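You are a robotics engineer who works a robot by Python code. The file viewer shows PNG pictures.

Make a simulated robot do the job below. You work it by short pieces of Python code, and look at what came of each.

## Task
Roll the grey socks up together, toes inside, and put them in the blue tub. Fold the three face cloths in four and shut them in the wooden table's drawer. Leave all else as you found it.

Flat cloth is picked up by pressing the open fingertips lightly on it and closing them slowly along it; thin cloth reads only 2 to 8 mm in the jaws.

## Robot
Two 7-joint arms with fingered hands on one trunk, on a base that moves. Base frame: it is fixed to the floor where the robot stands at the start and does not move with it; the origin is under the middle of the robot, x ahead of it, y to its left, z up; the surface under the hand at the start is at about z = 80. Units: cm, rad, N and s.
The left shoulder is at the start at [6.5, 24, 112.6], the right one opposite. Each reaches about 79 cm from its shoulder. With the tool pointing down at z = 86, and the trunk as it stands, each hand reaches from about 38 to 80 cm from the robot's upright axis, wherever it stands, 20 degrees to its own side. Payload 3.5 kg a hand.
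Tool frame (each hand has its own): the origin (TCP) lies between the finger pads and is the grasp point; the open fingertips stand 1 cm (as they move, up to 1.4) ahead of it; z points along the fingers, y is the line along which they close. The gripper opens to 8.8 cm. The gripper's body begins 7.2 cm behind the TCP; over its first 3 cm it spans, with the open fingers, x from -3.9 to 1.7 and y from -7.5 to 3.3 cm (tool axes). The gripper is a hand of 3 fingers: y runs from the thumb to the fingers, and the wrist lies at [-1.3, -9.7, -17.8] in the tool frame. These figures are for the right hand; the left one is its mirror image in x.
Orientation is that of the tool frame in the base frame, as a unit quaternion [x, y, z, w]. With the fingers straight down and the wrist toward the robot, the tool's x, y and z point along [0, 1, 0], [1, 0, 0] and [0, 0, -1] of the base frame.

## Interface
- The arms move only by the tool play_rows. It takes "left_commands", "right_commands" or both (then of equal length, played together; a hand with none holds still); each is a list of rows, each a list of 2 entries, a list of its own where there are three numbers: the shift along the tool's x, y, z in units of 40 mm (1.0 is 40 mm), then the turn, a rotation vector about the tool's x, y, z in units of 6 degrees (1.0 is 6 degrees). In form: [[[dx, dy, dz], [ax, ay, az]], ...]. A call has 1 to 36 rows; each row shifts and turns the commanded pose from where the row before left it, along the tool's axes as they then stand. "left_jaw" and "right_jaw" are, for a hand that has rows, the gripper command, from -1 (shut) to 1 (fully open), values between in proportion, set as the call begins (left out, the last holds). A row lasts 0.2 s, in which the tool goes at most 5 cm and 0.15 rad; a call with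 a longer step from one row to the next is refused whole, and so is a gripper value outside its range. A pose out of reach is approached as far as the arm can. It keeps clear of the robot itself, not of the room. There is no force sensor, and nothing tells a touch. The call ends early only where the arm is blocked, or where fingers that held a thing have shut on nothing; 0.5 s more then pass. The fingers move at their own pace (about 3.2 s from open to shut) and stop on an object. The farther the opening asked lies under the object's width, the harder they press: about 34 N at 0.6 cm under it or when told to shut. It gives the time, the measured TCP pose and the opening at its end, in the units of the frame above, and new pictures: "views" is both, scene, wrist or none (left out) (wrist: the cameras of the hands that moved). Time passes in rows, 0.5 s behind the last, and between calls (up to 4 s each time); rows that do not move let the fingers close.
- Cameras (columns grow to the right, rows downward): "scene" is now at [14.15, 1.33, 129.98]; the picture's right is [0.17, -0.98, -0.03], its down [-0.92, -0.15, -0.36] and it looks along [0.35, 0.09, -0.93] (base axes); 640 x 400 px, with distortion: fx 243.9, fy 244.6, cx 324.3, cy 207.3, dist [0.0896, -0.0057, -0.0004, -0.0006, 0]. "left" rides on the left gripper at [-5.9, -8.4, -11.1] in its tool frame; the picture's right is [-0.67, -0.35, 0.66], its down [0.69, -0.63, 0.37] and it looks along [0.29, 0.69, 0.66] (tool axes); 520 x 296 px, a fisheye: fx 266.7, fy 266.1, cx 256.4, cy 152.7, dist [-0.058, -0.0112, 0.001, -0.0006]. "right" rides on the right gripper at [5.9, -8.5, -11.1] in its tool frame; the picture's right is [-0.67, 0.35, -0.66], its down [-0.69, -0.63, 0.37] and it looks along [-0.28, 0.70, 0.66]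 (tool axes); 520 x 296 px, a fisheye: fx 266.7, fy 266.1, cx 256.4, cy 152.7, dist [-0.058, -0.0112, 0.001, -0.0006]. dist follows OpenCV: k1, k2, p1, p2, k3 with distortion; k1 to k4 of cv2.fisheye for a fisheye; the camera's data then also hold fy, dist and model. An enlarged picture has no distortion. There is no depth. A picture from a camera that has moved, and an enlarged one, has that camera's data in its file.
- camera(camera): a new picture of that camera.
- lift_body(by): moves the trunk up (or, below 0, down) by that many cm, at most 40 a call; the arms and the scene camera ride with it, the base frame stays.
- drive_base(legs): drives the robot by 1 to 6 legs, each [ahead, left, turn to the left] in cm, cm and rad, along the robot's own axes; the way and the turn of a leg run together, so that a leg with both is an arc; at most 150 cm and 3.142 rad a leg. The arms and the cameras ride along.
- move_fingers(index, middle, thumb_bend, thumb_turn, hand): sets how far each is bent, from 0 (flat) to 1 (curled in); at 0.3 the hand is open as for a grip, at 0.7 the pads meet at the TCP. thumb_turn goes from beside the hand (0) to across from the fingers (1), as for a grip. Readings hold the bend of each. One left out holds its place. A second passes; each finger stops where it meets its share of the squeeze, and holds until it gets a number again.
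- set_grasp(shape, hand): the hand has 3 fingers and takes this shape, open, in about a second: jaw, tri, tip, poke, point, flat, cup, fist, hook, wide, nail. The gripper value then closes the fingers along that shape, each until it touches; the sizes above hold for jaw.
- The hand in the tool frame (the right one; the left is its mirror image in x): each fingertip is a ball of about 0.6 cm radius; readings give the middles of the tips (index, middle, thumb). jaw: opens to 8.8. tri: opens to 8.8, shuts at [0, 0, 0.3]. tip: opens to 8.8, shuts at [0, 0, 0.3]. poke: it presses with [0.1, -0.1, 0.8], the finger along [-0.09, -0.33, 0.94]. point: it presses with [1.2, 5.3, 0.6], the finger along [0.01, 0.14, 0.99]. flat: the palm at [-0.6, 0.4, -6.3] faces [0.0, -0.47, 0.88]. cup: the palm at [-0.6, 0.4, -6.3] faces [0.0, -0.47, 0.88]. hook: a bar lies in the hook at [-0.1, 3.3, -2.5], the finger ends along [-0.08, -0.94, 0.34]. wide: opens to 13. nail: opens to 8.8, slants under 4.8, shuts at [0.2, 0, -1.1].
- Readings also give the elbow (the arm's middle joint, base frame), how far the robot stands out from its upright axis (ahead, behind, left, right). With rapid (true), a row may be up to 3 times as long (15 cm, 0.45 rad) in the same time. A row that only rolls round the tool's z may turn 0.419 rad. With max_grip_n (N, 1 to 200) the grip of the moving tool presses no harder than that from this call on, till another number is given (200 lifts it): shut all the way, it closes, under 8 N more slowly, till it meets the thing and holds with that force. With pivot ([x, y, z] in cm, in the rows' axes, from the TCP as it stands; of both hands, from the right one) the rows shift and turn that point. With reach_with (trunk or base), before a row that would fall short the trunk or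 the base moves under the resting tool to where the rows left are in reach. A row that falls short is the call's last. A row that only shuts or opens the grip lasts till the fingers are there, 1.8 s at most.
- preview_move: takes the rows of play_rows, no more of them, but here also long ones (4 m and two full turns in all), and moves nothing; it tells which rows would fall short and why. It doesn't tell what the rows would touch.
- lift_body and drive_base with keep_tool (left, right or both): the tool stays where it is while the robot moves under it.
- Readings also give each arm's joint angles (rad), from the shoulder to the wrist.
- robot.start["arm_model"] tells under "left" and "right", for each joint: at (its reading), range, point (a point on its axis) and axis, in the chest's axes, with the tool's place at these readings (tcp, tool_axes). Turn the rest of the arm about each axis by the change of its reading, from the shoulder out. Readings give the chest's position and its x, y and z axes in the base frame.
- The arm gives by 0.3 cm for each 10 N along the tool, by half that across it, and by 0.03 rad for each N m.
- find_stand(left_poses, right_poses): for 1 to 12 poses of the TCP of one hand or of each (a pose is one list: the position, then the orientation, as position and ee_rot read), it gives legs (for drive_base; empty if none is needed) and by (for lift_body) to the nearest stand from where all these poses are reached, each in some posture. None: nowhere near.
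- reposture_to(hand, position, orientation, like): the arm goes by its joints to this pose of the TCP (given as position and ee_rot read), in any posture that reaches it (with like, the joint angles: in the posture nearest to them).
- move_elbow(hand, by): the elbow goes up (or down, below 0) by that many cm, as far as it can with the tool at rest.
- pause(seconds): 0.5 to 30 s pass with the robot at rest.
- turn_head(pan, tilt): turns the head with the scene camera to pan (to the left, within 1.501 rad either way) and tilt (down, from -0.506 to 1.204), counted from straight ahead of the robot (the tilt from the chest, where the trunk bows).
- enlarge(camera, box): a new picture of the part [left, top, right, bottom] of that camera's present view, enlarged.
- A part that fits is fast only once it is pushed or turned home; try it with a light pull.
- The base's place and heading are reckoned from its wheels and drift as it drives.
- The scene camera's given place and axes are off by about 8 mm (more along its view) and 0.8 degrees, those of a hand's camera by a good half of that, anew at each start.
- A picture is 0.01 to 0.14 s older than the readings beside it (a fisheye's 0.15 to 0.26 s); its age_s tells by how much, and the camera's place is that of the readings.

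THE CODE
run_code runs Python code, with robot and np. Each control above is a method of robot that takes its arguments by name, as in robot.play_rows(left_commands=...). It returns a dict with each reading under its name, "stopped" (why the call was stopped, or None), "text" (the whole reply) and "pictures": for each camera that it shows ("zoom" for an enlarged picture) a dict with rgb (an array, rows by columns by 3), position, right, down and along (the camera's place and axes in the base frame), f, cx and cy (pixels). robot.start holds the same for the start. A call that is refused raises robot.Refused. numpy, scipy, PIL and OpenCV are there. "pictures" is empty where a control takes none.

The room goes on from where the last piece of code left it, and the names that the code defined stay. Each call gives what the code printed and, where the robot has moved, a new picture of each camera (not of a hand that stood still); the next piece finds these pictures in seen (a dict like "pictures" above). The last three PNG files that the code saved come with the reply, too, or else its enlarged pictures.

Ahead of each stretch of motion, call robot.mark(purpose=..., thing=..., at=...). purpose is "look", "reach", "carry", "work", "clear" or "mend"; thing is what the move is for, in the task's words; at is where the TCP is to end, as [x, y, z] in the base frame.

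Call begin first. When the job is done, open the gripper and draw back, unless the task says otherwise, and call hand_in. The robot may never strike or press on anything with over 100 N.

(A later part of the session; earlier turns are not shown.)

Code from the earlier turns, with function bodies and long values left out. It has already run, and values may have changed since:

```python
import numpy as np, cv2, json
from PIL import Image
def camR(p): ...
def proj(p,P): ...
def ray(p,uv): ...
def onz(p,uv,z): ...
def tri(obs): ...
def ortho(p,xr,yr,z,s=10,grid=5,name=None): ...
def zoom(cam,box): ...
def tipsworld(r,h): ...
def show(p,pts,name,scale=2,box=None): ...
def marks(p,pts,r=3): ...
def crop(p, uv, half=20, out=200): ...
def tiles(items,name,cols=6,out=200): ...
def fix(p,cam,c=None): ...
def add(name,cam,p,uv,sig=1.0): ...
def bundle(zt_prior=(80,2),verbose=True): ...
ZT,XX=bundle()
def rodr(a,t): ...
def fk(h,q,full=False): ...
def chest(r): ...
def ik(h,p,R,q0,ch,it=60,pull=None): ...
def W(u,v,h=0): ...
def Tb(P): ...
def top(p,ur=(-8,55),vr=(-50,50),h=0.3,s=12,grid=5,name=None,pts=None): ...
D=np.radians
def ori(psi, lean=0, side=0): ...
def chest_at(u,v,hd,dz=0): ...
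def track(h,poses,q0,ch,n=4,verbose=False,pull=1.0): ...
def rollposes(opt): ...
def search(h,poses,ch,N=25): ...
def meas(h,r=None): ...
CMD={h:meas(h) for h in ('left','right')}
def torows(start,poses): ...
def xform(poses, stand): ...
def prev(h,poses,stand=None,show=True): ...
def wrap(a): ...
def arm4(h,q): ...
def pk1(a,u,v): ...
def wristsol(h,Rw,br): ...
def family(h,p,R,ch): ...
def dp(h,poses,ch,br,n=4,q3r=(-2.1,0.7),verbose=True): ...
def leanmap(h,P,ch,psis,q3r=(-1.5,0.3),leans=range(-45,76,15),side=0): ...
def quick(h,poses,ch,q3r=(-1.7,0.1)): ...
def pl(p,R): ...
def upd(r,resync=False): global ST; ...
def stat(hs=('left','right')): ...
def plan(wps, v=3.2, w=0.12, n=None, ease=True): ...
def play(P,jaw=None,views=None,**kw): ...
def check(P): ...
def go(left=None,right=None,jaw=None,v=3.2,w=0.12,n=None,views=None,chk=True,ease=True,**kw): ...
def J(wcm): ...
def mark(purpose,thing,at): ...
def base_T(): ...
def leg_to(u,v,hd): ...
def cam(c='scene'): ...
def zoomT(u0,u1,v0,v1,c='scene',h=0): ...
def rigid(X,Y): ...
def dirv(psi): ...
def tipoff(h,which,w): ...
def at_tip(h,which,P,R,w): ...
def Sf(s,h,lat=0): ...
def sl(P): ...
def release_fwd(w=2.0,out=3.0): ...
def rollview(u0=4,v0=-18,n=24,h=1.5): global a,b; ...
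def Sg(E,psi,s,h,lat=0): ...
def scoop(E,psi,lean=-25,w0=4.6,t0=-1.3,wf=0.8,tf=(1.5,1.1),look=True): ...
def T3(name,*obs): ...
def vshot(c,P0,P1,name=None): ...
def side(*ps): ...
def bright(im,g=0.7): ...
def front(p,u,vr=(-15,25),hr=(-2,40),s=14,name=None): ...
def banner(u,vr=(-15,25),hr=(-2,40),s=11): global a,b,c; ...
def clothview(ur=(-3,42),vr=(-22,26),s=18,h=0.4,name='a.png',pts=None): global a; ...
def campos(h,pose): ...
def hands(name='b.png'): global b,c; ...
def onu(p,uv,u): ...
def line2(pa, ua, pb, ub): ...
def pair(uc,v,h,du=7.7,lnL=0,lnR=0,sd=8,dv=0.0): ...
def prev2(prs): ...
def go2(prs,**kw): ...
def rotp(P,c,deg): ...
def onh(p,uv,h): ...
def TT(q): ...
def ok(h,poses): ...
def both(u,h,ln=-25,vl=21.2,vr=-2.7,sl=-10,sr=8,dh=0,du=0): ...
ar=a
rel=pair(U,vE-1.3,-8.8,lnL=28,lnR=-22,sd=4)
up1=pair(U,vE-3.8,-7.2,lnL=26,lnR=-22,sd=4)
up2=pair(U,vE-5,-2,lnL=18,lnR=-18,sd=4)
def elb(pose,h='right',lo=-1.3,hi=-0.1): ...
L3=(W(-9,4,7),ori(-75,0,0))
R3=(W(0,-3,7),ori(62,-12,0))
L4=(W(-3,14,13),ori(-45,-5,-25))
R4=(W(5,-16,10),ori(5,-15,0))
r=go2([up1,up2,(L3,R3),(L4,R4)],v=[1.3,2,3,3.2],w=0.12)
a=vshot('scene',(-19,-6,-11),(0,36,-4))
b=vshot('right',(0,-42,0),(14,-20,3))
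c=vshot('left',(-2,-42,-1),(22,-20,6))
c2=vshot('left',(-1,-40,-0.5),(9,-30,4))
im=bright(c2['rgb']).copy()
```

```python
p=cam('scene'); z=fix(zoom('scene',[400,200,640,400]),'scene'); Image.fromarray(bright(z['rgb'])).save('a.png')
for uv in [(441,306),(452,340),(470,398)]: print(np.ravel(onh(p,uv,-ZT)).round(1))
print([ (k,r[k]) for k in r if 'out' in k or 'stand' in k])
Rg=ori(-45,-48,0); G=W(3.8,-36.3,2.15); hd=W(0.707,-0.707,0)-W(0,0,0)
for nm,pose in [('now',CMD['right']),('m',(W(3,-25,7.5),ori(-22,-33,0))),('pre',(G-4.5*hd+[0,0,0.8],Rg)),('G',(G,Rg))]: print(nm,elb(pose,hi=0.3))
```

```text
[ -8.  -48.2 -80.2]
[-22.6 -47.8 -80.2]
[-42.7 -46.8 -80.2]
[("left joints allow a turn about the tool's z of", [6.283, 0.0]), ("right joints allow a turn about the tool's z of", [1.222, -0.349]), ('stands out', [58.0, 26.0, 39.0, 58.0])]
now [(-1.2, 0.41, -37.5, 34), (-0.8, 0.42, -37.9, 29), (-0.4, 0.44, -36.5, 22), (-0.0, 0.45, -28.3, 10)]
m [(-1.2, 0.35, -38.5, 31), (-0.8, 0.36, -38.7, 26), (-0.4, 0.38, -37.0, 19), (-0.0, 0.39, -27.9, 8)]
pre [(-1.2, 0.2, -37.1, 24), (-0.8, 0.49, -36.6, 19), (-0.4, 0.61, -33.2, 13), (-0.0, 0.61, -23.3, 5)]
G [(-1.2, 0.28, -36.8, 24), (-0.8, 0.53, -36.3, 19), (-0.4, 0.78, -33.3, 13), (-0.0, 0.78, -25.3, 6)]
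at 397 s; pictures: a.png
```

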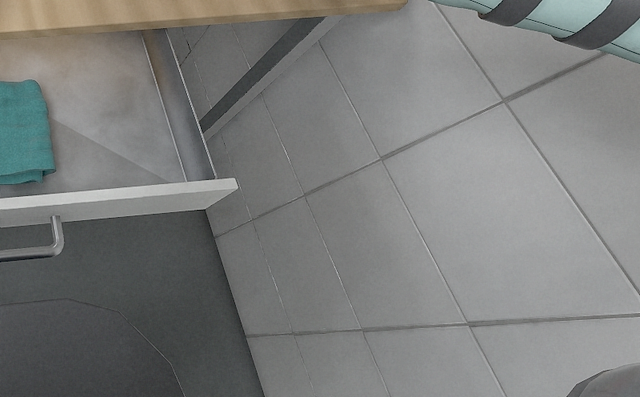

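```python
pre=G-4.5*hd+[0,0,0.5]
mark('reach','red face cloth',pre)
r=robot.move_elbow(hand='right',by=-13); upd(r); print(Tb(r['right_elbow']),r['stands out'],r['stopped']); stat()
r=go(right=[(W(1.5,-26,7.5),ori(-25,-35,0)),(pre,Rg)],v=2.6,w=0.11,jaw={'right':J(2.4)})
stat(); print(Tb(r['right_elbow']),r['stands out'], Tb(tipsworld(r,'right')).round(2))
b=vshot('right',(0,-40,0),(8,-31,4)); c=vshot('left',(-2,-40,-0.5),(9,-30,5))
Image.fromarray(bright(marks(b,[G]))).save('b.png'); Image.fromarray(bright(marks(c,[G]))).save('c.png')
```

```text
[-31.68 -34.85  18.22] [58.0, 26.0, 39.0, 56.0] None
left T [-2.96 14.   12.98] err [ 0.04 -0.   -0.02] rot err 0.005 w 2.88 q [ 0.81  0.43 -0.41  1.96 -2.62  1.7   3.01]
right T [  4.94 -15.85   9.92] err [-0.04  0.16 -0.08] rot err 0.008 w 2.86 q [ 0.45  1.05 -0.26  2.08  0.97 -1.31  1.06]
left T [-2.96 14.01 12.98] err [ 0.04  0.01 -0.02] rot err 0.005 w 2.88 q [ 0.81  0.43 -0.41  1.95 -2.62  1.7   3.01]
right T [  0.53 -32.89   2.54] err [-0.05  0.24 -0.11] rot err 0.004 w 2.33 q [ 0.06  0.59 -0.12  1.9  -0.49 -1.3   1.77]
[-42.39 -26.6    6.92] [52.0, 26.0, 39.0, 50.0] [[  2.   -33.52   3.63]
 [  0.91 -34.57   3.77]
 [ -0.21 -32.15   1.03]]
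at 401 s; pictures: scene, right, b.png, c.png
```

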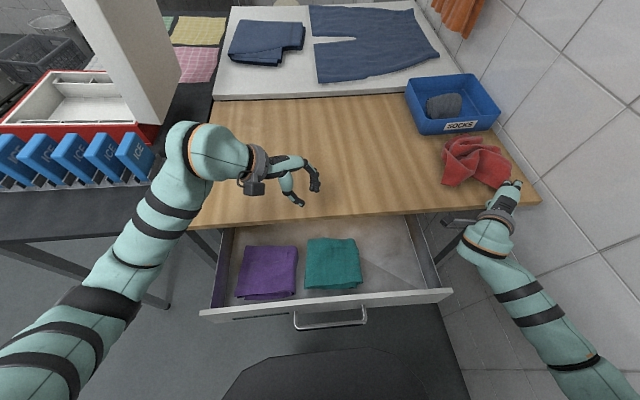

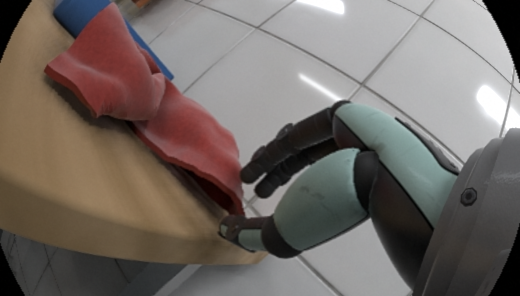

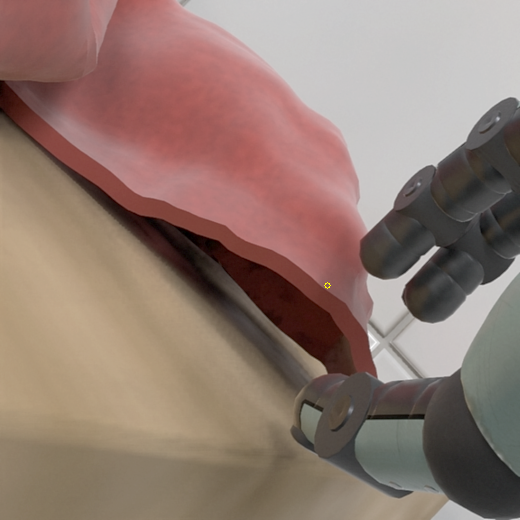

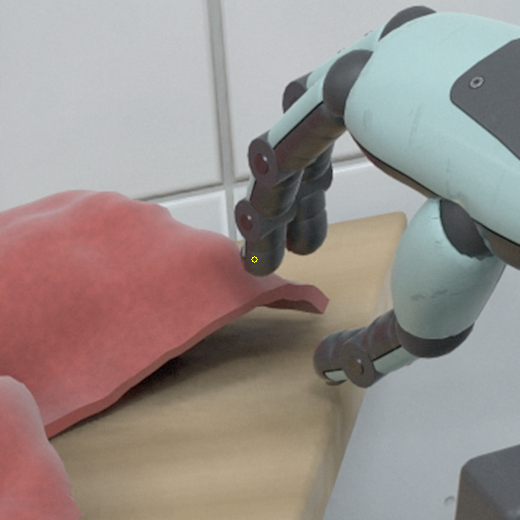

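```python
tp=tipsworld(r,'right'); dlt=G-CMD['right'][0]
print(proj(c,tp).round(0),proj(b,tp).round(0))
off=np.array([333,355])-proj(c,tp)[2]; print(off)
for nm,uc_,us in [('D',(325,311),(474,342)),('D1',(285,292),(462,324))]:
    T3(nm,(ar,us),(c,np.array(uc_)-off))
print(T3('D1b',(b,(350,322)),(c,np.array((285,292))-off)))
imb=marks(b,list(tp+dlt),r=14); imc=np.ascontiguousarray(c['rgb']).copy()
for q in proj(c,list(tp+dlt))+off: cv2.circle(imc,(int(q[0]),int(q[1])),17,(255,255,0),1)
Image.fromarray(bright(np.hstack([imb,imc]))).save('b.png')
```

```text
[[295. 239.]
 [343. 210.]
 [373. 340.]] [[381. 255.]
 [436. 299.]
 [330. 425.]]
[-40.03  15.46]
D [  1.  -36.3   0.8] [0.37, 0.37]
D1 [  1.8 -35.4   1.8] [0.18, 0.18]
D1b [  1.3 -33.5   2.4] [0.12, 0.12]
[ 26.99 -32.94  82.54]
at 401 s; pictures: b.png
```

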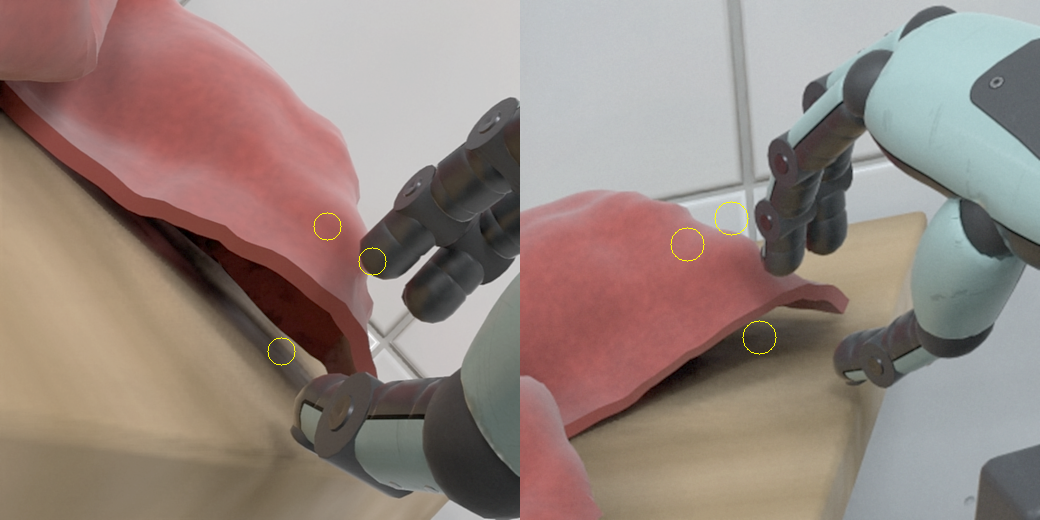

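```python
G=W(3.25,-36.0,2.55)
mark('reach','red face cloth',G)
r=go(right=[(G,Rg)],v=1.0)
b=vshot('right',(0,-40,0),(8,-31,4)); b0=b
print(Tb(tipsworld(r,'right')).round(2))
c=vshot('left',(-2,-40,-0.5),(9,-30,5))
Image.fromarray(bright(np.hstack([b['rgb'],c['rgb']]))).save('b.png')
```

```text
[[  4.66 -36.41   3.57]
 [  3.57 -37.45   3.71]
 [  2.45 -35.04   0.97]]
at 402 s; pictures: scene, right, b.png
```

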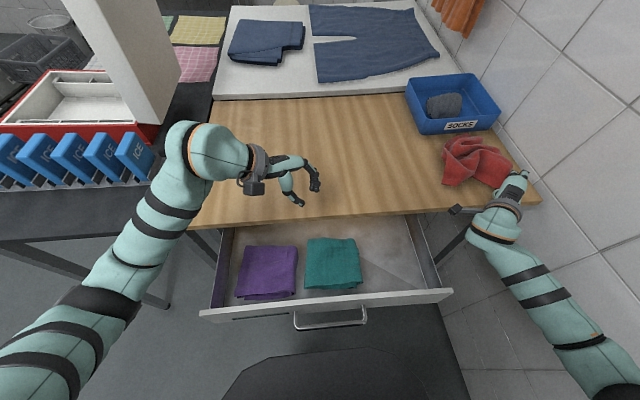

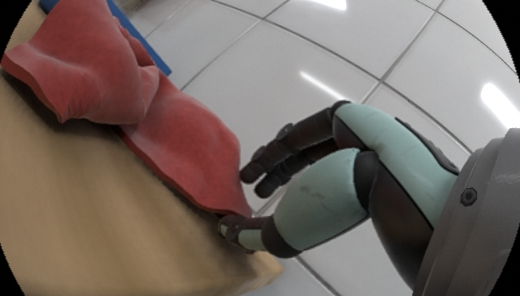

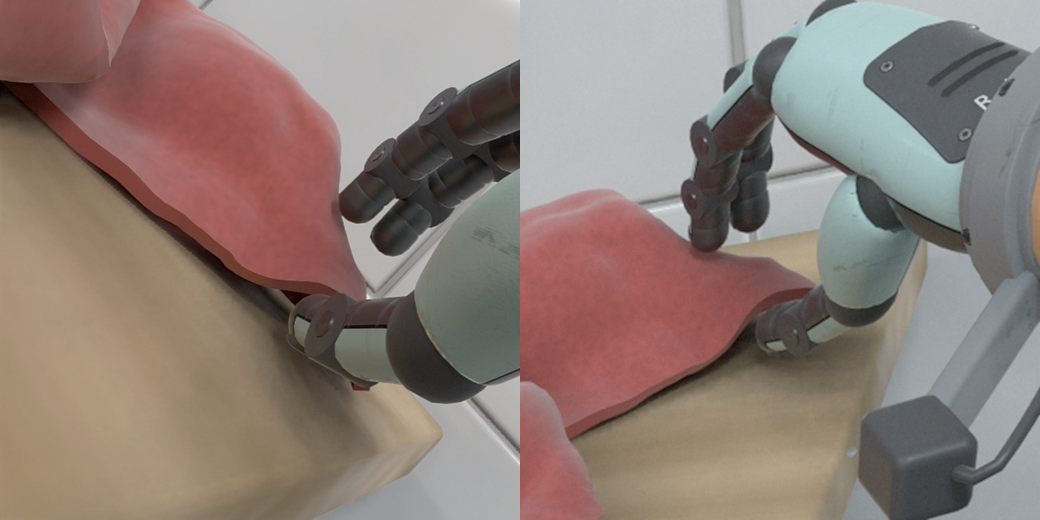

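```python
G2=G+0.3*hd+[0,0,-0.25]
mark('reach','red face cloth',G2)
r=go(right=[(G2,Rg)],n=6,jaw={'right':-1},max_grip_n=10)
stat(); print(Tb(tipsworld(r,'right')).round(2))
b=vshot('right',(0,-40,0),(8,-31,4)); c=vshot('left',(-2,-40,-0.5),(9,-30,5))
Image.fromarray(bright(np.hstack([b['rgb'],c['rgb']]))).save('b.png')
```

```text
left T [-2.96 14.01 12.98] err [ 0.04  0.01 -0.02] rot err 0.005 w 2.88 q [ 0.81  0.44 -0.41  1.96 -2.62  1.7   3.01]
right T [  3.37 -36.04   2.21] err [-0.06  0.19 -0.09] rot err 0.004 w 0.0 q [ 0.13  0.65 -0.11  1.76 -0.46 -1.22  1.79]
[[  4.05 -35.61   2.02]
 [  2.79 -36.7    1.84]
 [  3.46 -36.23   2.11]]
at 405 s; pictures: scene, right, b.png
```

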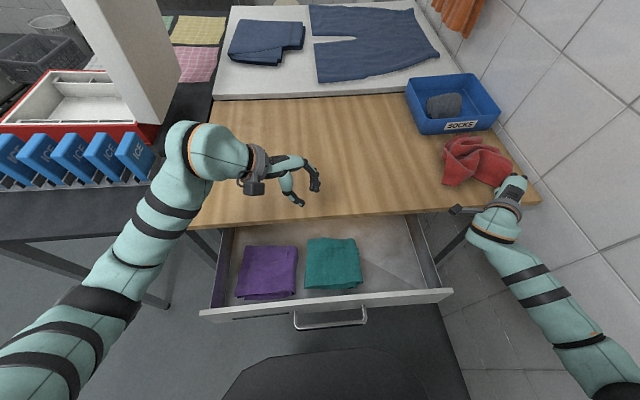

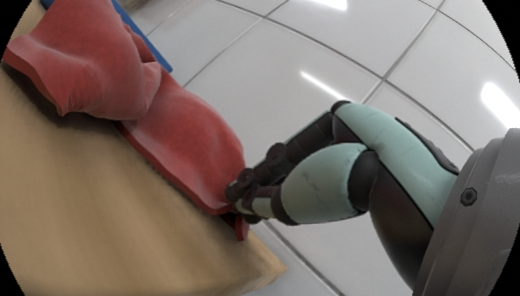

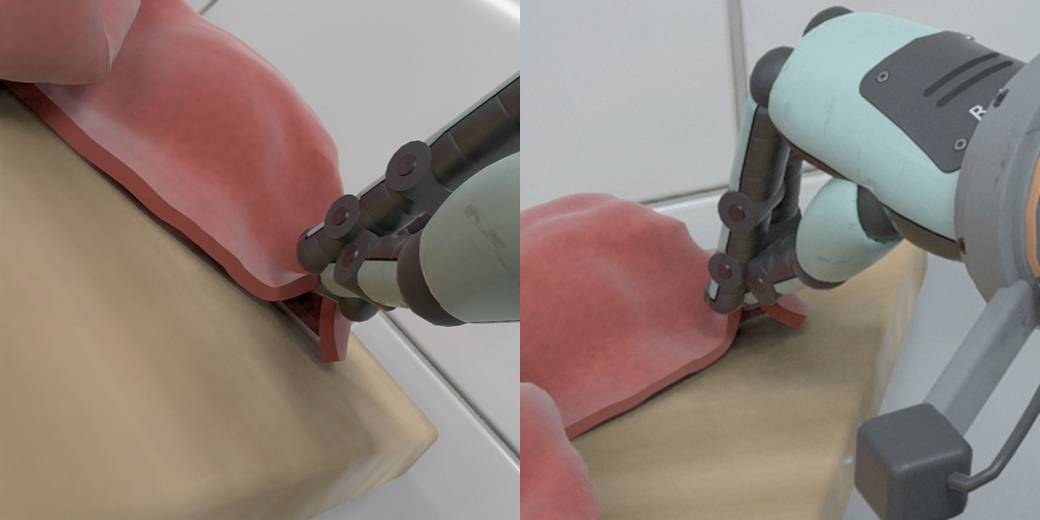

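```python
mark('carry','red face cloth',W(4.5,-34,10))
r=go(right=[(W(3.6,-35.6,5),ori(-45,-46,0)),(W(4.5,-34,10),ori(-40,-42,0))],v=1.4)
stat(); print(Tb(tipsworld(r,'right')).round(2),Tb(r['right_elbow']))
b=fix(zoom('right',[110,90,330,296]),'right'); c=vshot('left',(-2,-40,0),(14,-26,13))
Image.fromarray(bright(np.hstack([b['rgb'],c['rgb']]))).save('b.png')
```

```text
left T [-2.96 14.   12.98] err [ 0.04 -0.   -0.02] rot err 0.005 w 2.88 q [ 0.81  0.44 -0.41  1.96 -2.62  1.7   3.01]
right T [  4.45 -33.82   9.92] err [-0.02  0.19 -0.08] rot err 0.005 w 0.0 q [ 0.19  0.73 -0.    1.99 -0.04 -1.36  1.5 ]
[[  5.03 -33.64   9.8 ]
 [  3.92 -34.75   9.86]
 [  4.39 -33.89   9.51]] [-38.   -29.81   9.72]
at 408 s; pictures: scene, right, b.png
```

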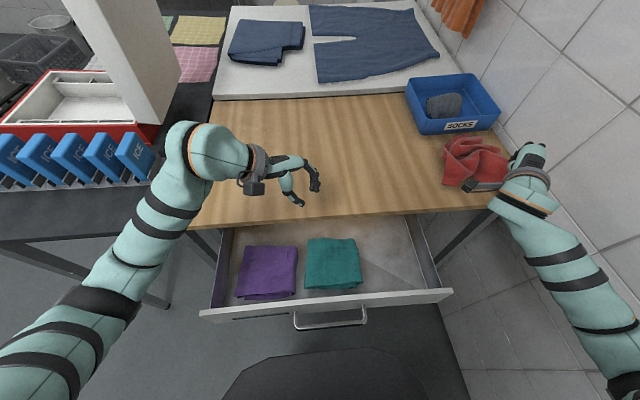

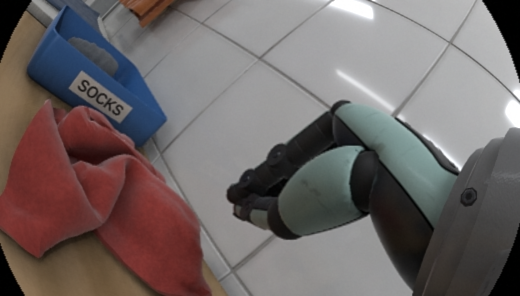

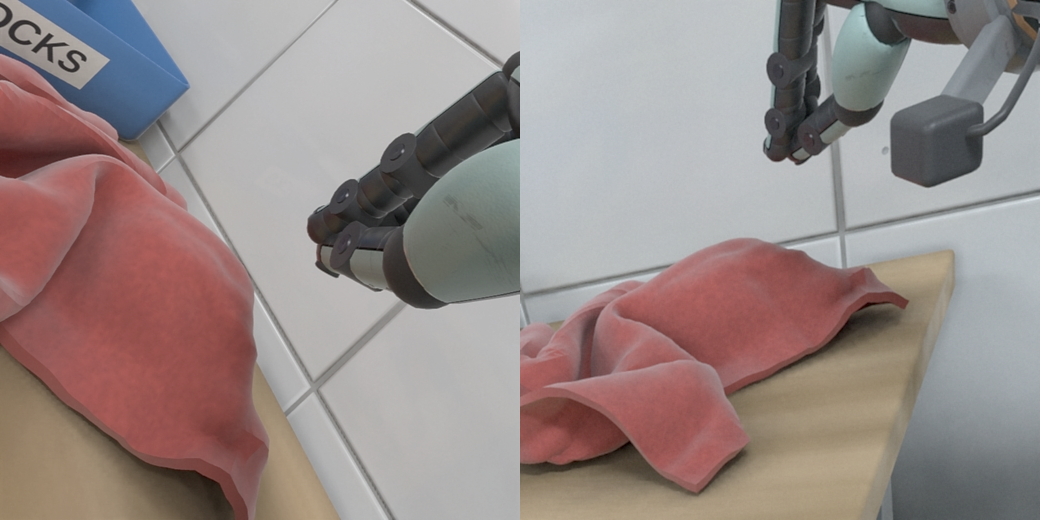

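```python
tp=tipsworld(r,'right')
print(proj(c,tp).round(0))
b=vshot('right',(0,-41,0),(8,-31,3)); c2=vshot('left',(-1,-40,-0.5),(9,-30,4)); a=vshot('scene',(-1,-42,0),(12,-28,3))
Image.fromarray(bright(np.hstack([b['rgb'],c2['rgb']]))).save('b.png'); Image.fromarray(bright(a['rgb'])).save('a.png')
print(proj(c2,[W(-0.5,-44.5,0),W(-0.5,-36,0)]).round(0))
```

```text
[[282. 130.]
 [315. 112.]
 [300. 132.]]
[[494. 155.]
 [445. 290.]]
at 408 s; pictures: b.png, a.png
```

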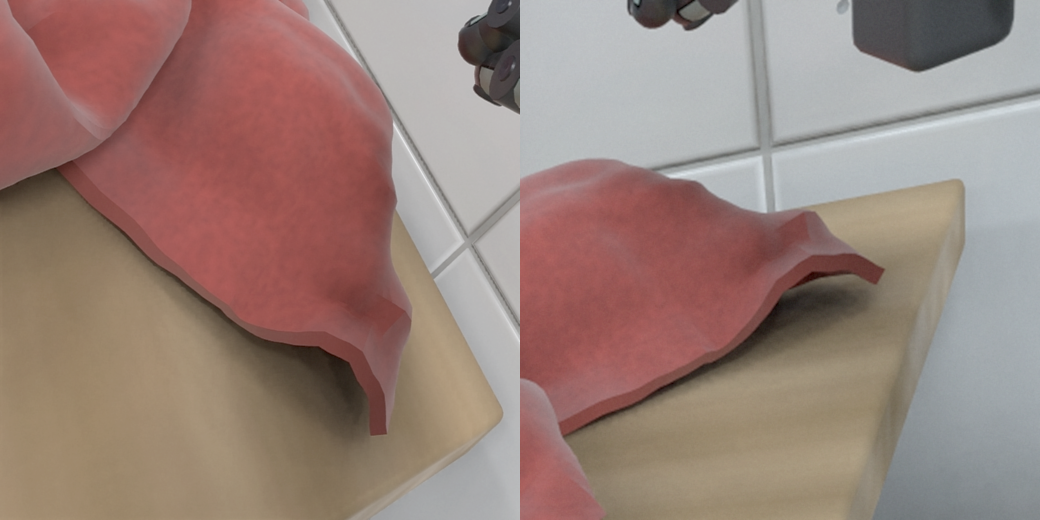

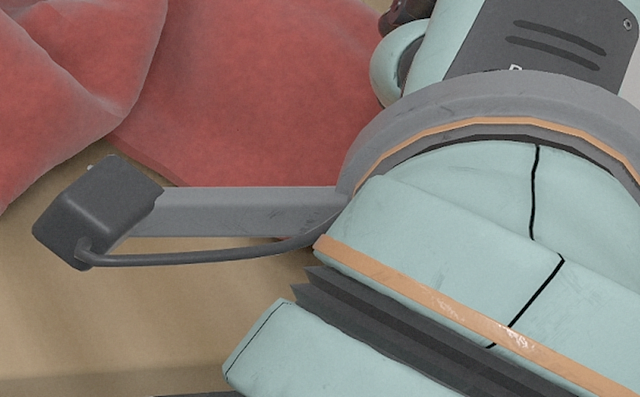

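```python
off=np.array([130,9])-proj(c2,tp)[0]; print(off)
for nm,ub,uc_ in [('D',(378,434),(361,277)),('k1',(362,357),(340,263)),('k2',(324,338),(296,264)),('k3',(245,325),(203,348)),('e3',(406,314),(293,212))]:
    T3(nm,(b,ub),(c2,np.array(uc_)-off))
print(np.ravel(onh(b,(245,325),0.3)),np.ravel(onh(b,(378,434),0.8)),np.ravel(onh(b,(378,434),1.3)),np.ravel(onh(b,(324,338),1.8)))
```

```text
[-46.65  39.16]
D [  0.8 -37.1   1.1] [0.23, 0.23]
k1 [  1.5 -35.2   2.6] [0.74, 0.74]
k2 [  1.8 -32.8   3.6] [0.51, 0.51]
k3 [  4.1 -33.9   1.2] [0.1, 0.1]
e3 [  2.3 -36.4   3.4] [0.24, 0.24]
[  4.74 -35.02   0.3 ] [  1.11 -37.45   0.8 ] [  0.99 -36.75   1.3 ] [  3.26 -35.56   1.8 ]
at 408 s; pictures: none, as the robot has not moved
```

```python
Rg=ori(-38,-48,0); hd=W(np.cos(D(-38)),np.sin(D(-38)),0)-W(0,0,0)
G=W(4.4,-37.15,2.55)
mark('mend','red face cloth',G)
r=go(right=[(G-4.2*hd+[0,0,2.0],Rg),(G-2.8*hd+[0,0,0.05],Rg),(G,Rg)],v=[1.8,1.0,0.9],jaw={'right':J(2.6)})
print(Tb(tipsworld(r,'right')).round(2),Tb(r['right_elbow']))
b=vshot('right',(0,-41,0),(8,-31,4)); c=vshot('left',(-2,-41,-0.5),(9,-31,5))
Image.fromarray(bright(np.hstack([b['rgb'],c['rgb']]))).save('b.png')
```

```text
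[[  5.91 -37.46   3.53]
 [  5.01 -38.72   3.54]
 [  3.55 -36.35   0.71]] [-40.51 -29.94   9.52]
at 411 s; pictures: scene, right, b.png
```

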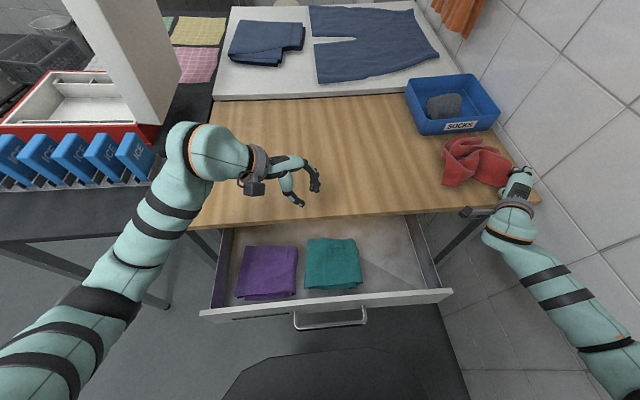

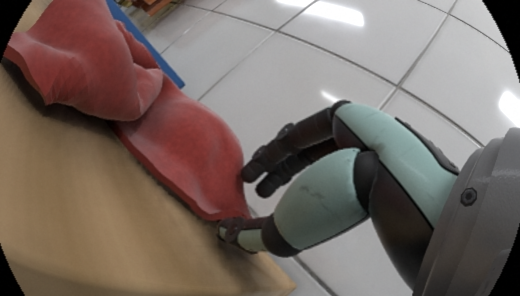

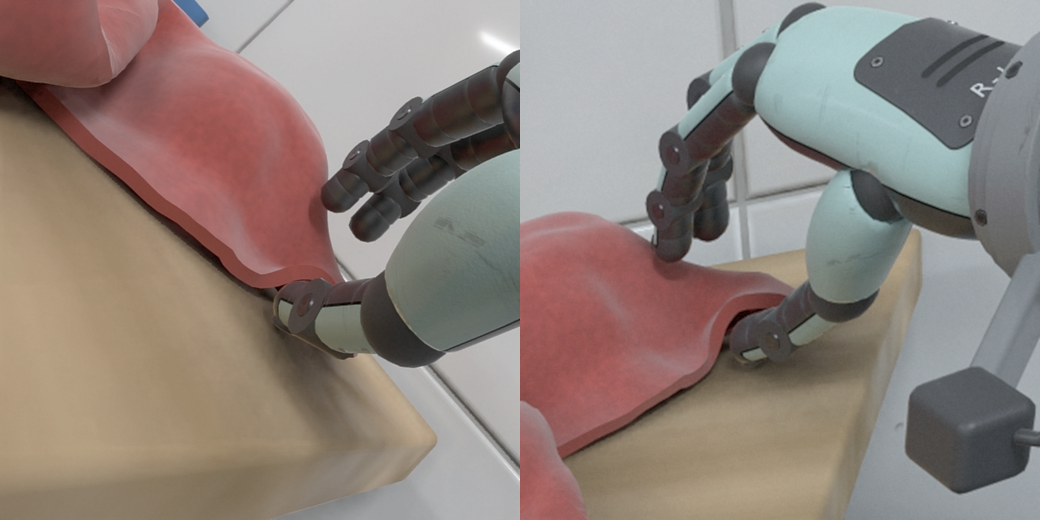

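```python
th=W(3.45,-36.4,0.72)
R1=ori(-30,-28,0); R2=ori(-22,-4,0)
p1=at_tip('right','t',th,R1,2.6); p2=at_tip('right','t',W(3.45,-36.4,0.55),R2,2.6)
print(Tb(p1[0]).round(2),Tb(p2[0]).round(2))
mark('mend','red face cloth',p2[0])
r=go(right=[p1,p2],v=1.0,w=0.1)
stat(); print(Tb(tipsworld(r,'right')).round(2),Tb(r['right_elbow']),r['stands out'])
b=vshot('right',(0,-41,0),(9,-32,4)); c=vshot('left',(-1,-41,-0.5),(10,-31,5))
Image.fromarray(bright(np.hstack([b['rgb'],c['rgb']]))).save('b.png')
```

```text
[  4.8  -37.18   1.83] [  5.19 -37.1    0.93]
left T [-3.03 14.03 12.99] err [-0.02  0.04 -0.01] rot err 0.005 w 2.88 q [ 0.81  0.43 -0.41  1.95 -2.62  1.7   3.01]
right T [  5.17 -37.01   1.33] err [-0.01  0.09  0.4 ] rot err 0.004 w 2.68 q [ 0.38  1.21 -0.29  1.56  1.03 -1.08  1.06]
[[  7.15 -37.3    1.13]
 [  6.53 -38.54   1.18]
 [  3.4  -36.3    0.82]] [-34.01 -37.27  21.62] [58.0, 26.0, 39.0, 58.0]
at 413 s; pictures: scene, right, b.png
```

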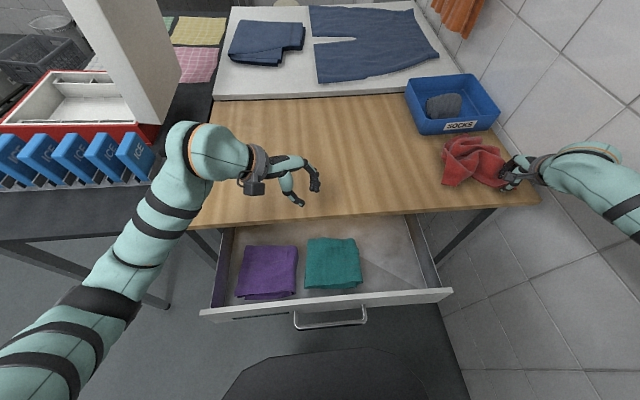

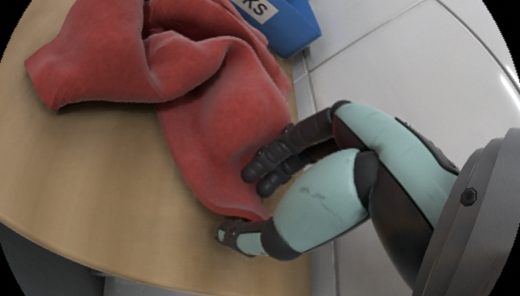

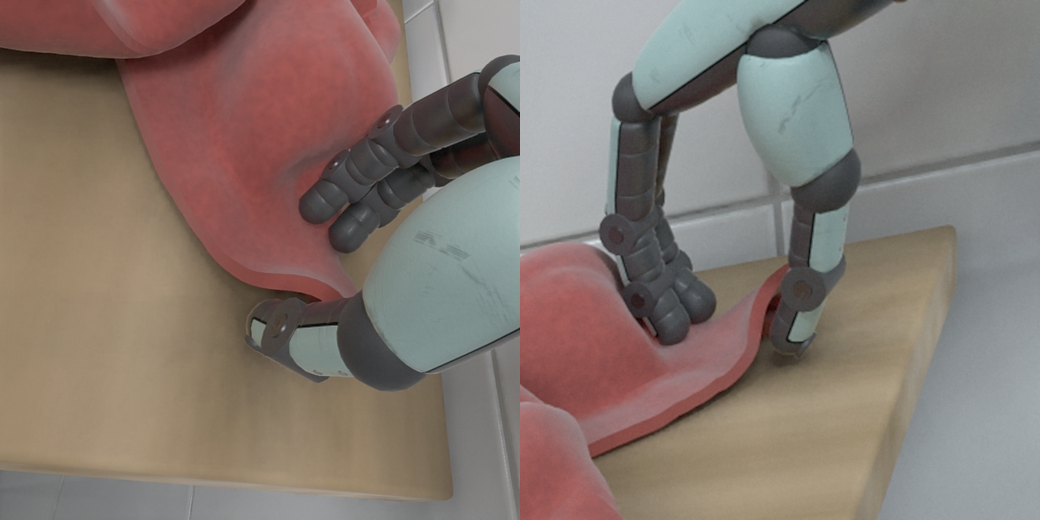

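```python
G=W(5.1,-36.9,0.9)
mark('mend','red face cloth',G)
r=go(right=[(G,R2)],n=7,jaw={'right':-1},max_grip_n=10)
stat(); print(Tb(tipsworld(r,'right')).round(2))
b=vshot('right',(0,-41,0),(9,-32,4)); c=vshot('left',(-1,-41,-0.5),(10,-31,5))
Image.fromarray(bright(np.hstack([b['rgb'],c['rgb']]))).save('b.png')
```

```text
left T [-3.01 14.06 13.01] err [0.   0.06 0.01] rot err 0.004 w 2.88 q [ 0.81  0.44 -0.41  1.95 -2.62  1.7   3.01]
right T [  5.15 -36.74   1.38] err [0.08 0.15 0.48] rot err 0.006 w 0.0 q [ 0.38  1.21 -0.29  1.57  1.03 -1.09  1.07]
[[  6.42 -36.7    1.17]
 [  5.6  -37.94   1.1 ]
 [  5.14 -36.69   1.06]]
at 416 s; pictures: scene, right, b.png
```

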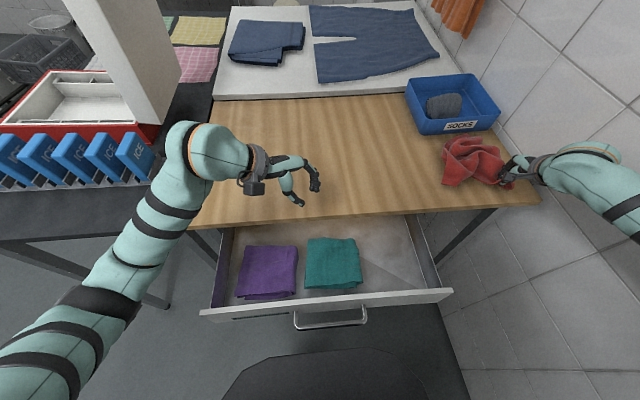

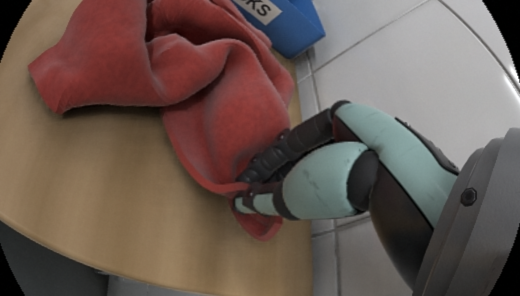

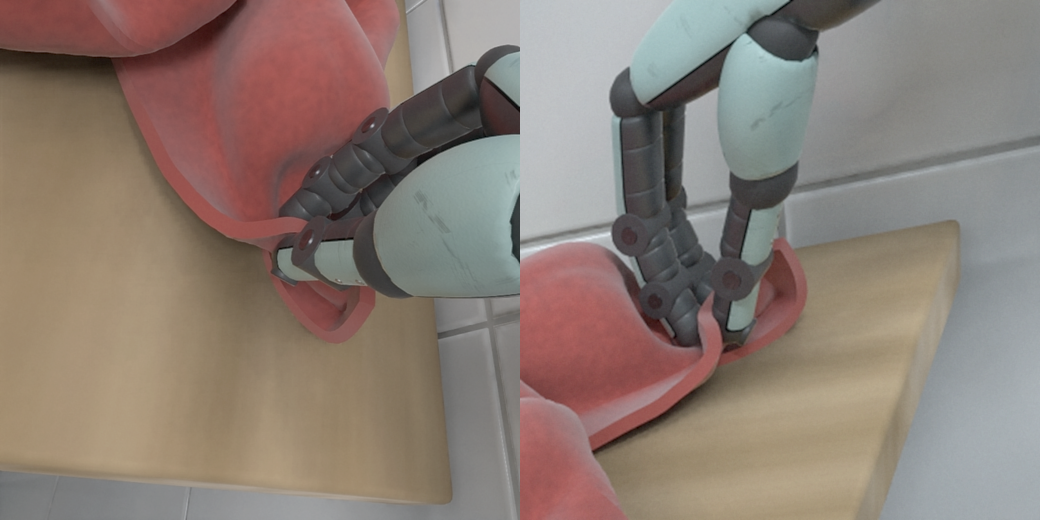

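```python
ch=chest(r)
pth=[(W(6,-35.5,6),ori(-25,-18,0)),(W(9,-31,15),ori(-25,-35,0)),(W(11,-22,27),ori(-20,-42,0)),(W(10,-4,39),ori(-5,-40,0))]
for pose in pth: print(Tb(pose[0]).round(0),elb(pose,lo=-0.9,hi=0.3))
print(ok('right',pth)[:200])
```

```text
[  6. -36.   6.] [(-0.8, 0.73, -39.1, 30), (-0.4, 0.75, -38.7, 25), (-0.0, 0.75, -34.8, 16)]
[  9. -31.  15.] [(-0.8, 0.55, -38.8, 31), (-0.4, 0.57, -38.2, 25), (-0.0, 0.58, -33.1, 14)]
[ 11. -22.  27.] [(-0.8, 0.42, -37.1, 33), (-0.4, 0.43, -36.0, 26), (-0.0, 0.44, -28.4, 15)]
[10. -4. 39.] [(-0.8, 0.44, -29.2, 37), (-0.4, 0.45, -24.6, 28), (-0.0, 0.46, -11.7, 19)]
every row is in reach
right fingertips at the last pose, as now bent (base frame): [[41.6, -5.0, 119.7], [41.1, -6.3, 119.4], [40.6, -5.2, 118.9]]
at 416 s; pictures: scene
```

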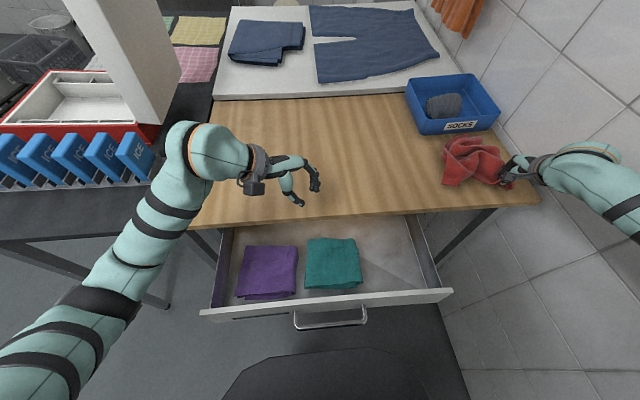

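```python
pth=[(W(6,-36,5),ori(-28,-25,0)),(W(9,-32,15),ori(-30,-45,0))]
mark('carry','red face cloth',W(10,-3,39))
r=go(right=pth,v=[1.5,2.4],w=0.12)
stat(); print(Tb(r['right_elbow']),r['stands out'])
c=vshot('left',(-2,-40,0),(24,-20,18)); Image.fromarray(bright(c['rgb'])).save('b.png')
```

```text
left T [-2.96 14.03 12.99] err [ 0.04  0.03 -0.01] rot err 0.005 w 2.88 q [ 0.81  0.44 -0.41  1.96 -2.62  1.7   3.01]
right T [  8.93 -31.86  14.99] err [-0.05  0.15 -0.01] rot err 0.005 w 0.0 q [ 0.31  0.96 -0.12  1.96  0.1  -1.27  1.56]
[-34.75 -34.04  15.22] [60.0, 26.0, 39.0, 56.0]
at 419 s; pictures: scene, right, b.png
```

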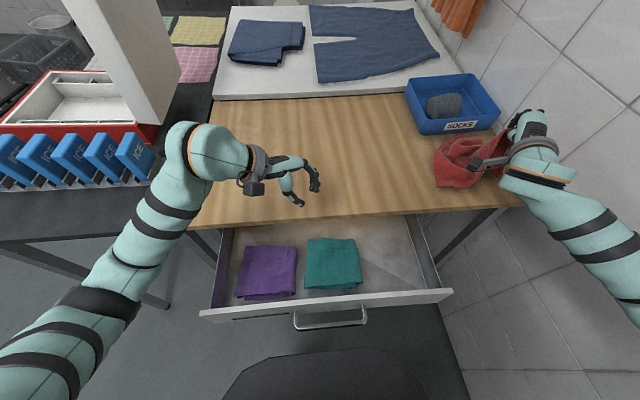

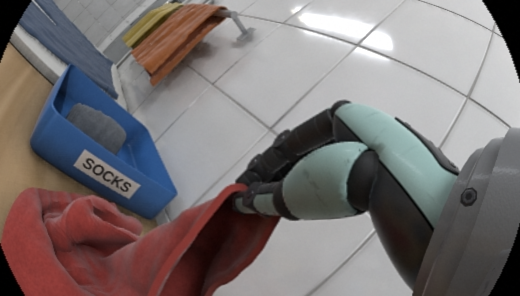

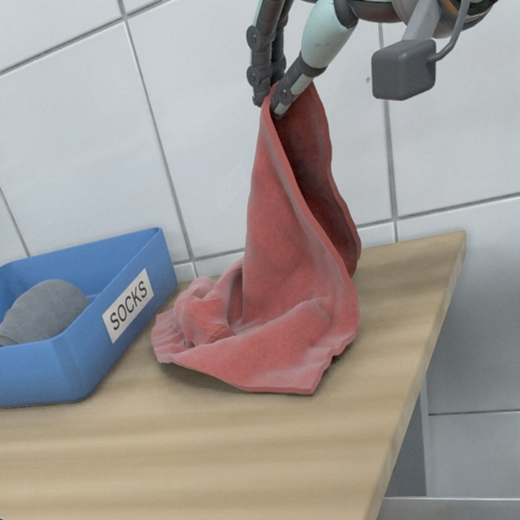

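```python
pth=[(W(11,-22,28),ori(-22,-45,0)),(W(10,-4,39),ori(-10,-40,0))]
r=go(right=pth,v=2.6,w=0.12)
stat(); print(Tb(r['right_elbow']),r['stands out'])
a=vshot('scene',(4,-14,0),(18,8,38)); b=fix(zoom('right',[0,100,330,296]),'right'); c=vshot('left',(2,-12,0),(18,4,30))
Image.fromarray(bright(a['rgb'])).save('a.png');Image.fromarray(bright(b['rgb'])).save('b.png');Image.fromarray(bright(c['rgb'])).save('c.png')
```

```text
left T [-2.96 14.11 12.98] err [ 0.06  0.1  -0.02] rot err 0.005 w 2.88 q [ 0.8   0.44 -0.41  1.96 -2.62  1.7   3.01]
right T [ 9.97 -3.9  38.92] err [-0.01  0.11 -0.08] rot err 0.003 w 0.0 q [ 1.22  0.55 -0.25  2.06  0.86 -2.27  1.48]
[-13.52 -18.53  23.62] [61.0, 26.0, 39.0, 39.0]
at 424 s; pictures: scene, right, a.png, b.png, c.png
```

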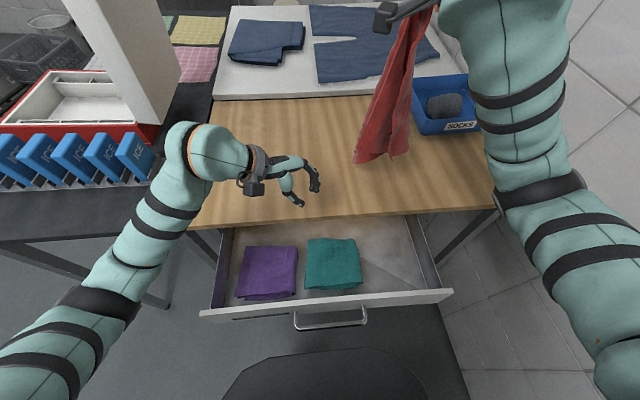

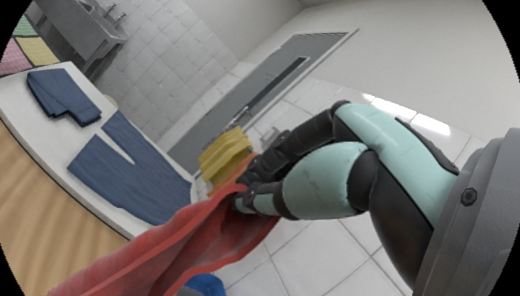

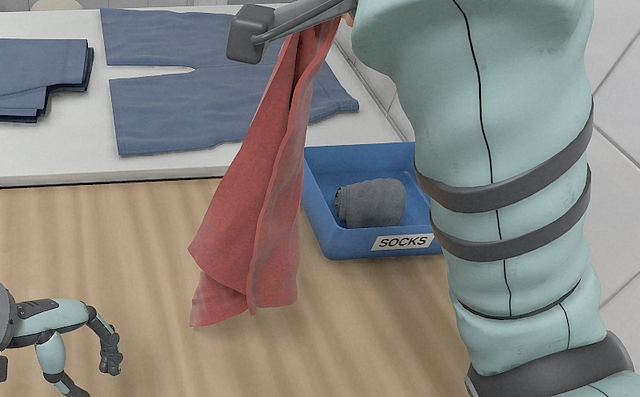

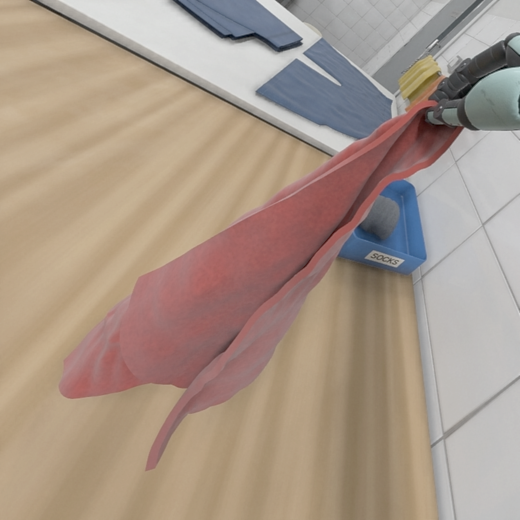

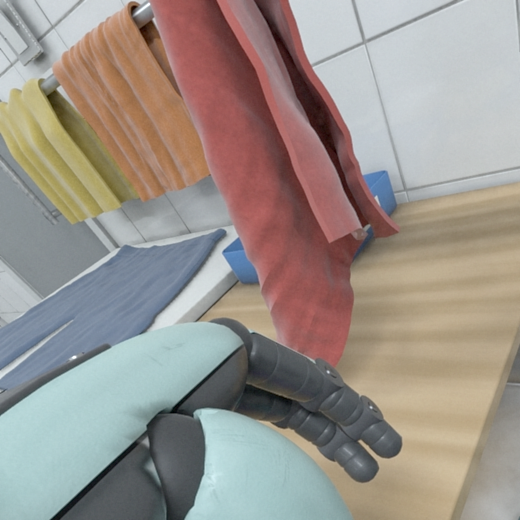

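```python
a=vshot('scene',(5,-10,6),(15,4,24)); b=vshot('right',(5,-8,8),(15,4,24)); c=vshot('left',(4,-8,9),(14,2,22))
Image.fromarray(bright(a['rgb'])).save('a.png');Image.fromarray(bright(b['rgb'])).save('b.png');Image.fromarray(bright(c['rgb'])).save('c.png')
```

```text
at 429 s; pictures: a.png, b.png, c.png
```

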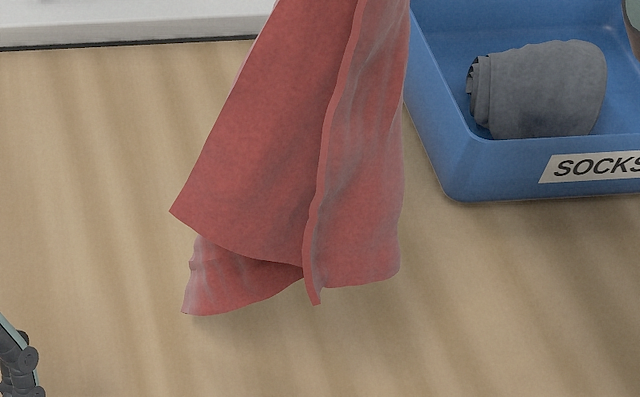

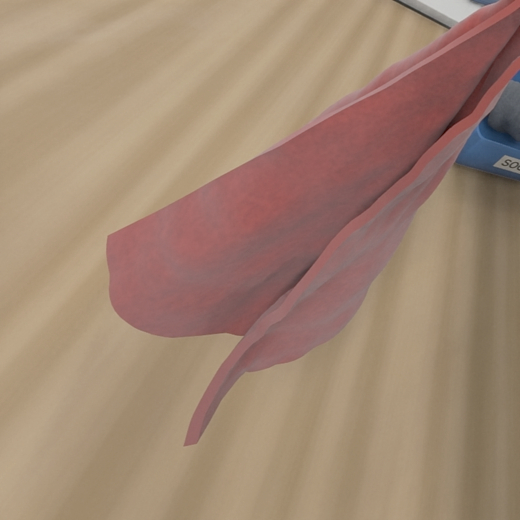

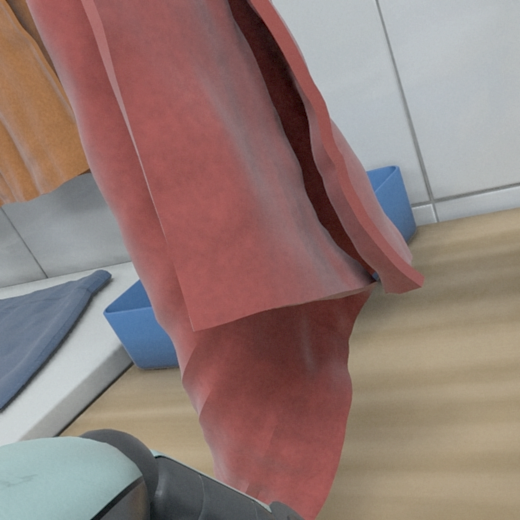

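```python
a=vshot('scene',(5,-10,6),(15,4,24)); b=vshot('right',(5,-8,8),(15,4,24)); c=vshot('left',(4,-8,9),(14,2,22)); a_=vshot('scene',(5,-10,6),(15,4,24))
print(np.abs(a['rgb'].astype(float)-a_['rgb']).mean())
Image.fromarray(bright(a['rgb'])).save('a.png');Image.fromarray(bright(b['rgb'])).save('b.png');Image.fromarray(bright(c['rgb'])).save('c.png')
```

```text
1.9525910474391268
at 432 s; pictures: a.png, b.png, c.png
```

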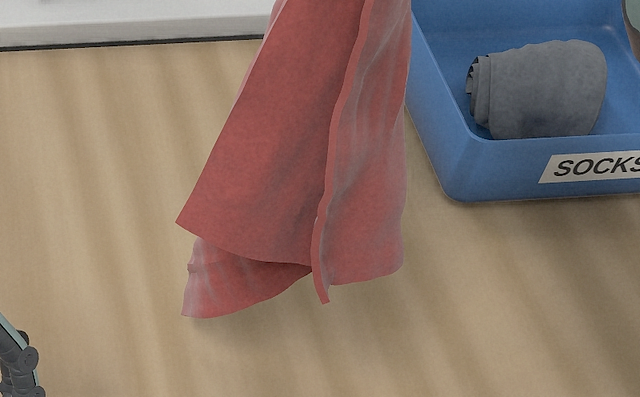

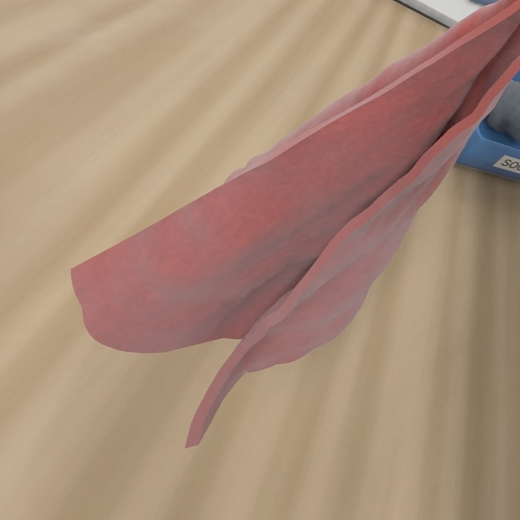

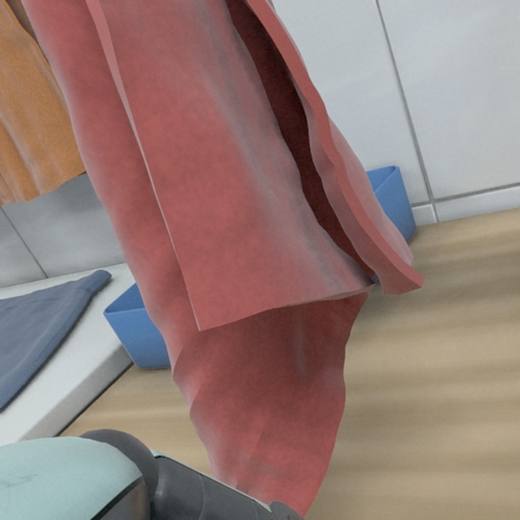

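```python
A=T3('A',(a,(175,222)),(b,(71,270))); T3('A3',(a,(175,222)),(b,(71,270)),(c,(199,331))); T3('Aac',(a,(175,222)),(c,(199,331)))
E=T3('E',(a,(328,303)),(b,(190,447))); T3('E3',(a,(328,303)),(c,(420,288)))
imb=bright(b['rgb']).copy(); imc=bright(c['rgb']).copy()
for uv,col in [((205,238),(255,0,0)),((250,256),(255,255,0)),((300,264),(255,0,255)),((200,178),(0,0,255)),((235,105),(0,255,0))]:
    hs=np.arange(8,26,1.0); pts=[W(*np.ravel(onh(a,uv,h))) for h in hs]
    for im,p_ in ((imb,b),(imc,c)):
        for h,q in zip(hs,proj(p_,pts)):
            if abs(q).max()<2000:
                cv2.circle(im,(int(q[0]),int(q[1])),2,col,-1)
                if h%2==0: cv2.putText(im,str(int(h)),(int(q[0])+3,int(q[1])),0,0.35,col,1)
    print(uv,[np.ravel(onh(a,uv,h)).round(1).tolist() for h in (12,14,16,18,20)])
Image.fromarray(cv2.resize(np.hstack([imb,imc]),None,fx=1.4,fy=1.4)).save('b.png')
```

```text
A [ 8.9  3.4 16.1] [0.17, 0.17]
A3 [ 9.   3.4 16. ] [0.12, 0.22, 0.11]
Aac [ 9.   3.6 16.1] [0.01, 0.01]
E [ 5.3 -4.7 13.1] [0.1, 0.1]
E3 [ 5.8 -4.9 12.5] [0.01, 0.01]
(205, 238) [[12.0, 0.9, 12.0], [9.8, 1.5, 14.0], [7.7, 2.1, 16.0], [5.5, 2.7, 18.0], [3.4, 3.3, 20.0]]
(250, 256) [[10.3, -1.4, 12.0], [8.2, -0.7, 14.0], [6.2, -0.0, 16.0], [4.1, 0.7, 18.0], [2.0, 1.4, 20.0]]
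(300, 264) [[9.4, -4.2, 12.0], [7.4, -3.3, 14.0], [5.4, -2.5, 16.0], [3.3, -1.7, 18.0], [1.3, -0.8, 20.0]]
(200, 178) [[17.3, 0.4, 12.0], [14.9, 1.0, 14.0], [12.5, 1.6, 16.0], [10.0, 2.3, 18.0], [7.6, 2.9, 20.0]]
(235, 105) [[24.3, -3.0, 12.0], [21.6, -2.2, 14.0], [18.8, -1.4, 16.0], [16.0, -0.6, 18.0], [13.3, 0.1, 20.0]]
at 432 s; pictures: b.png
```

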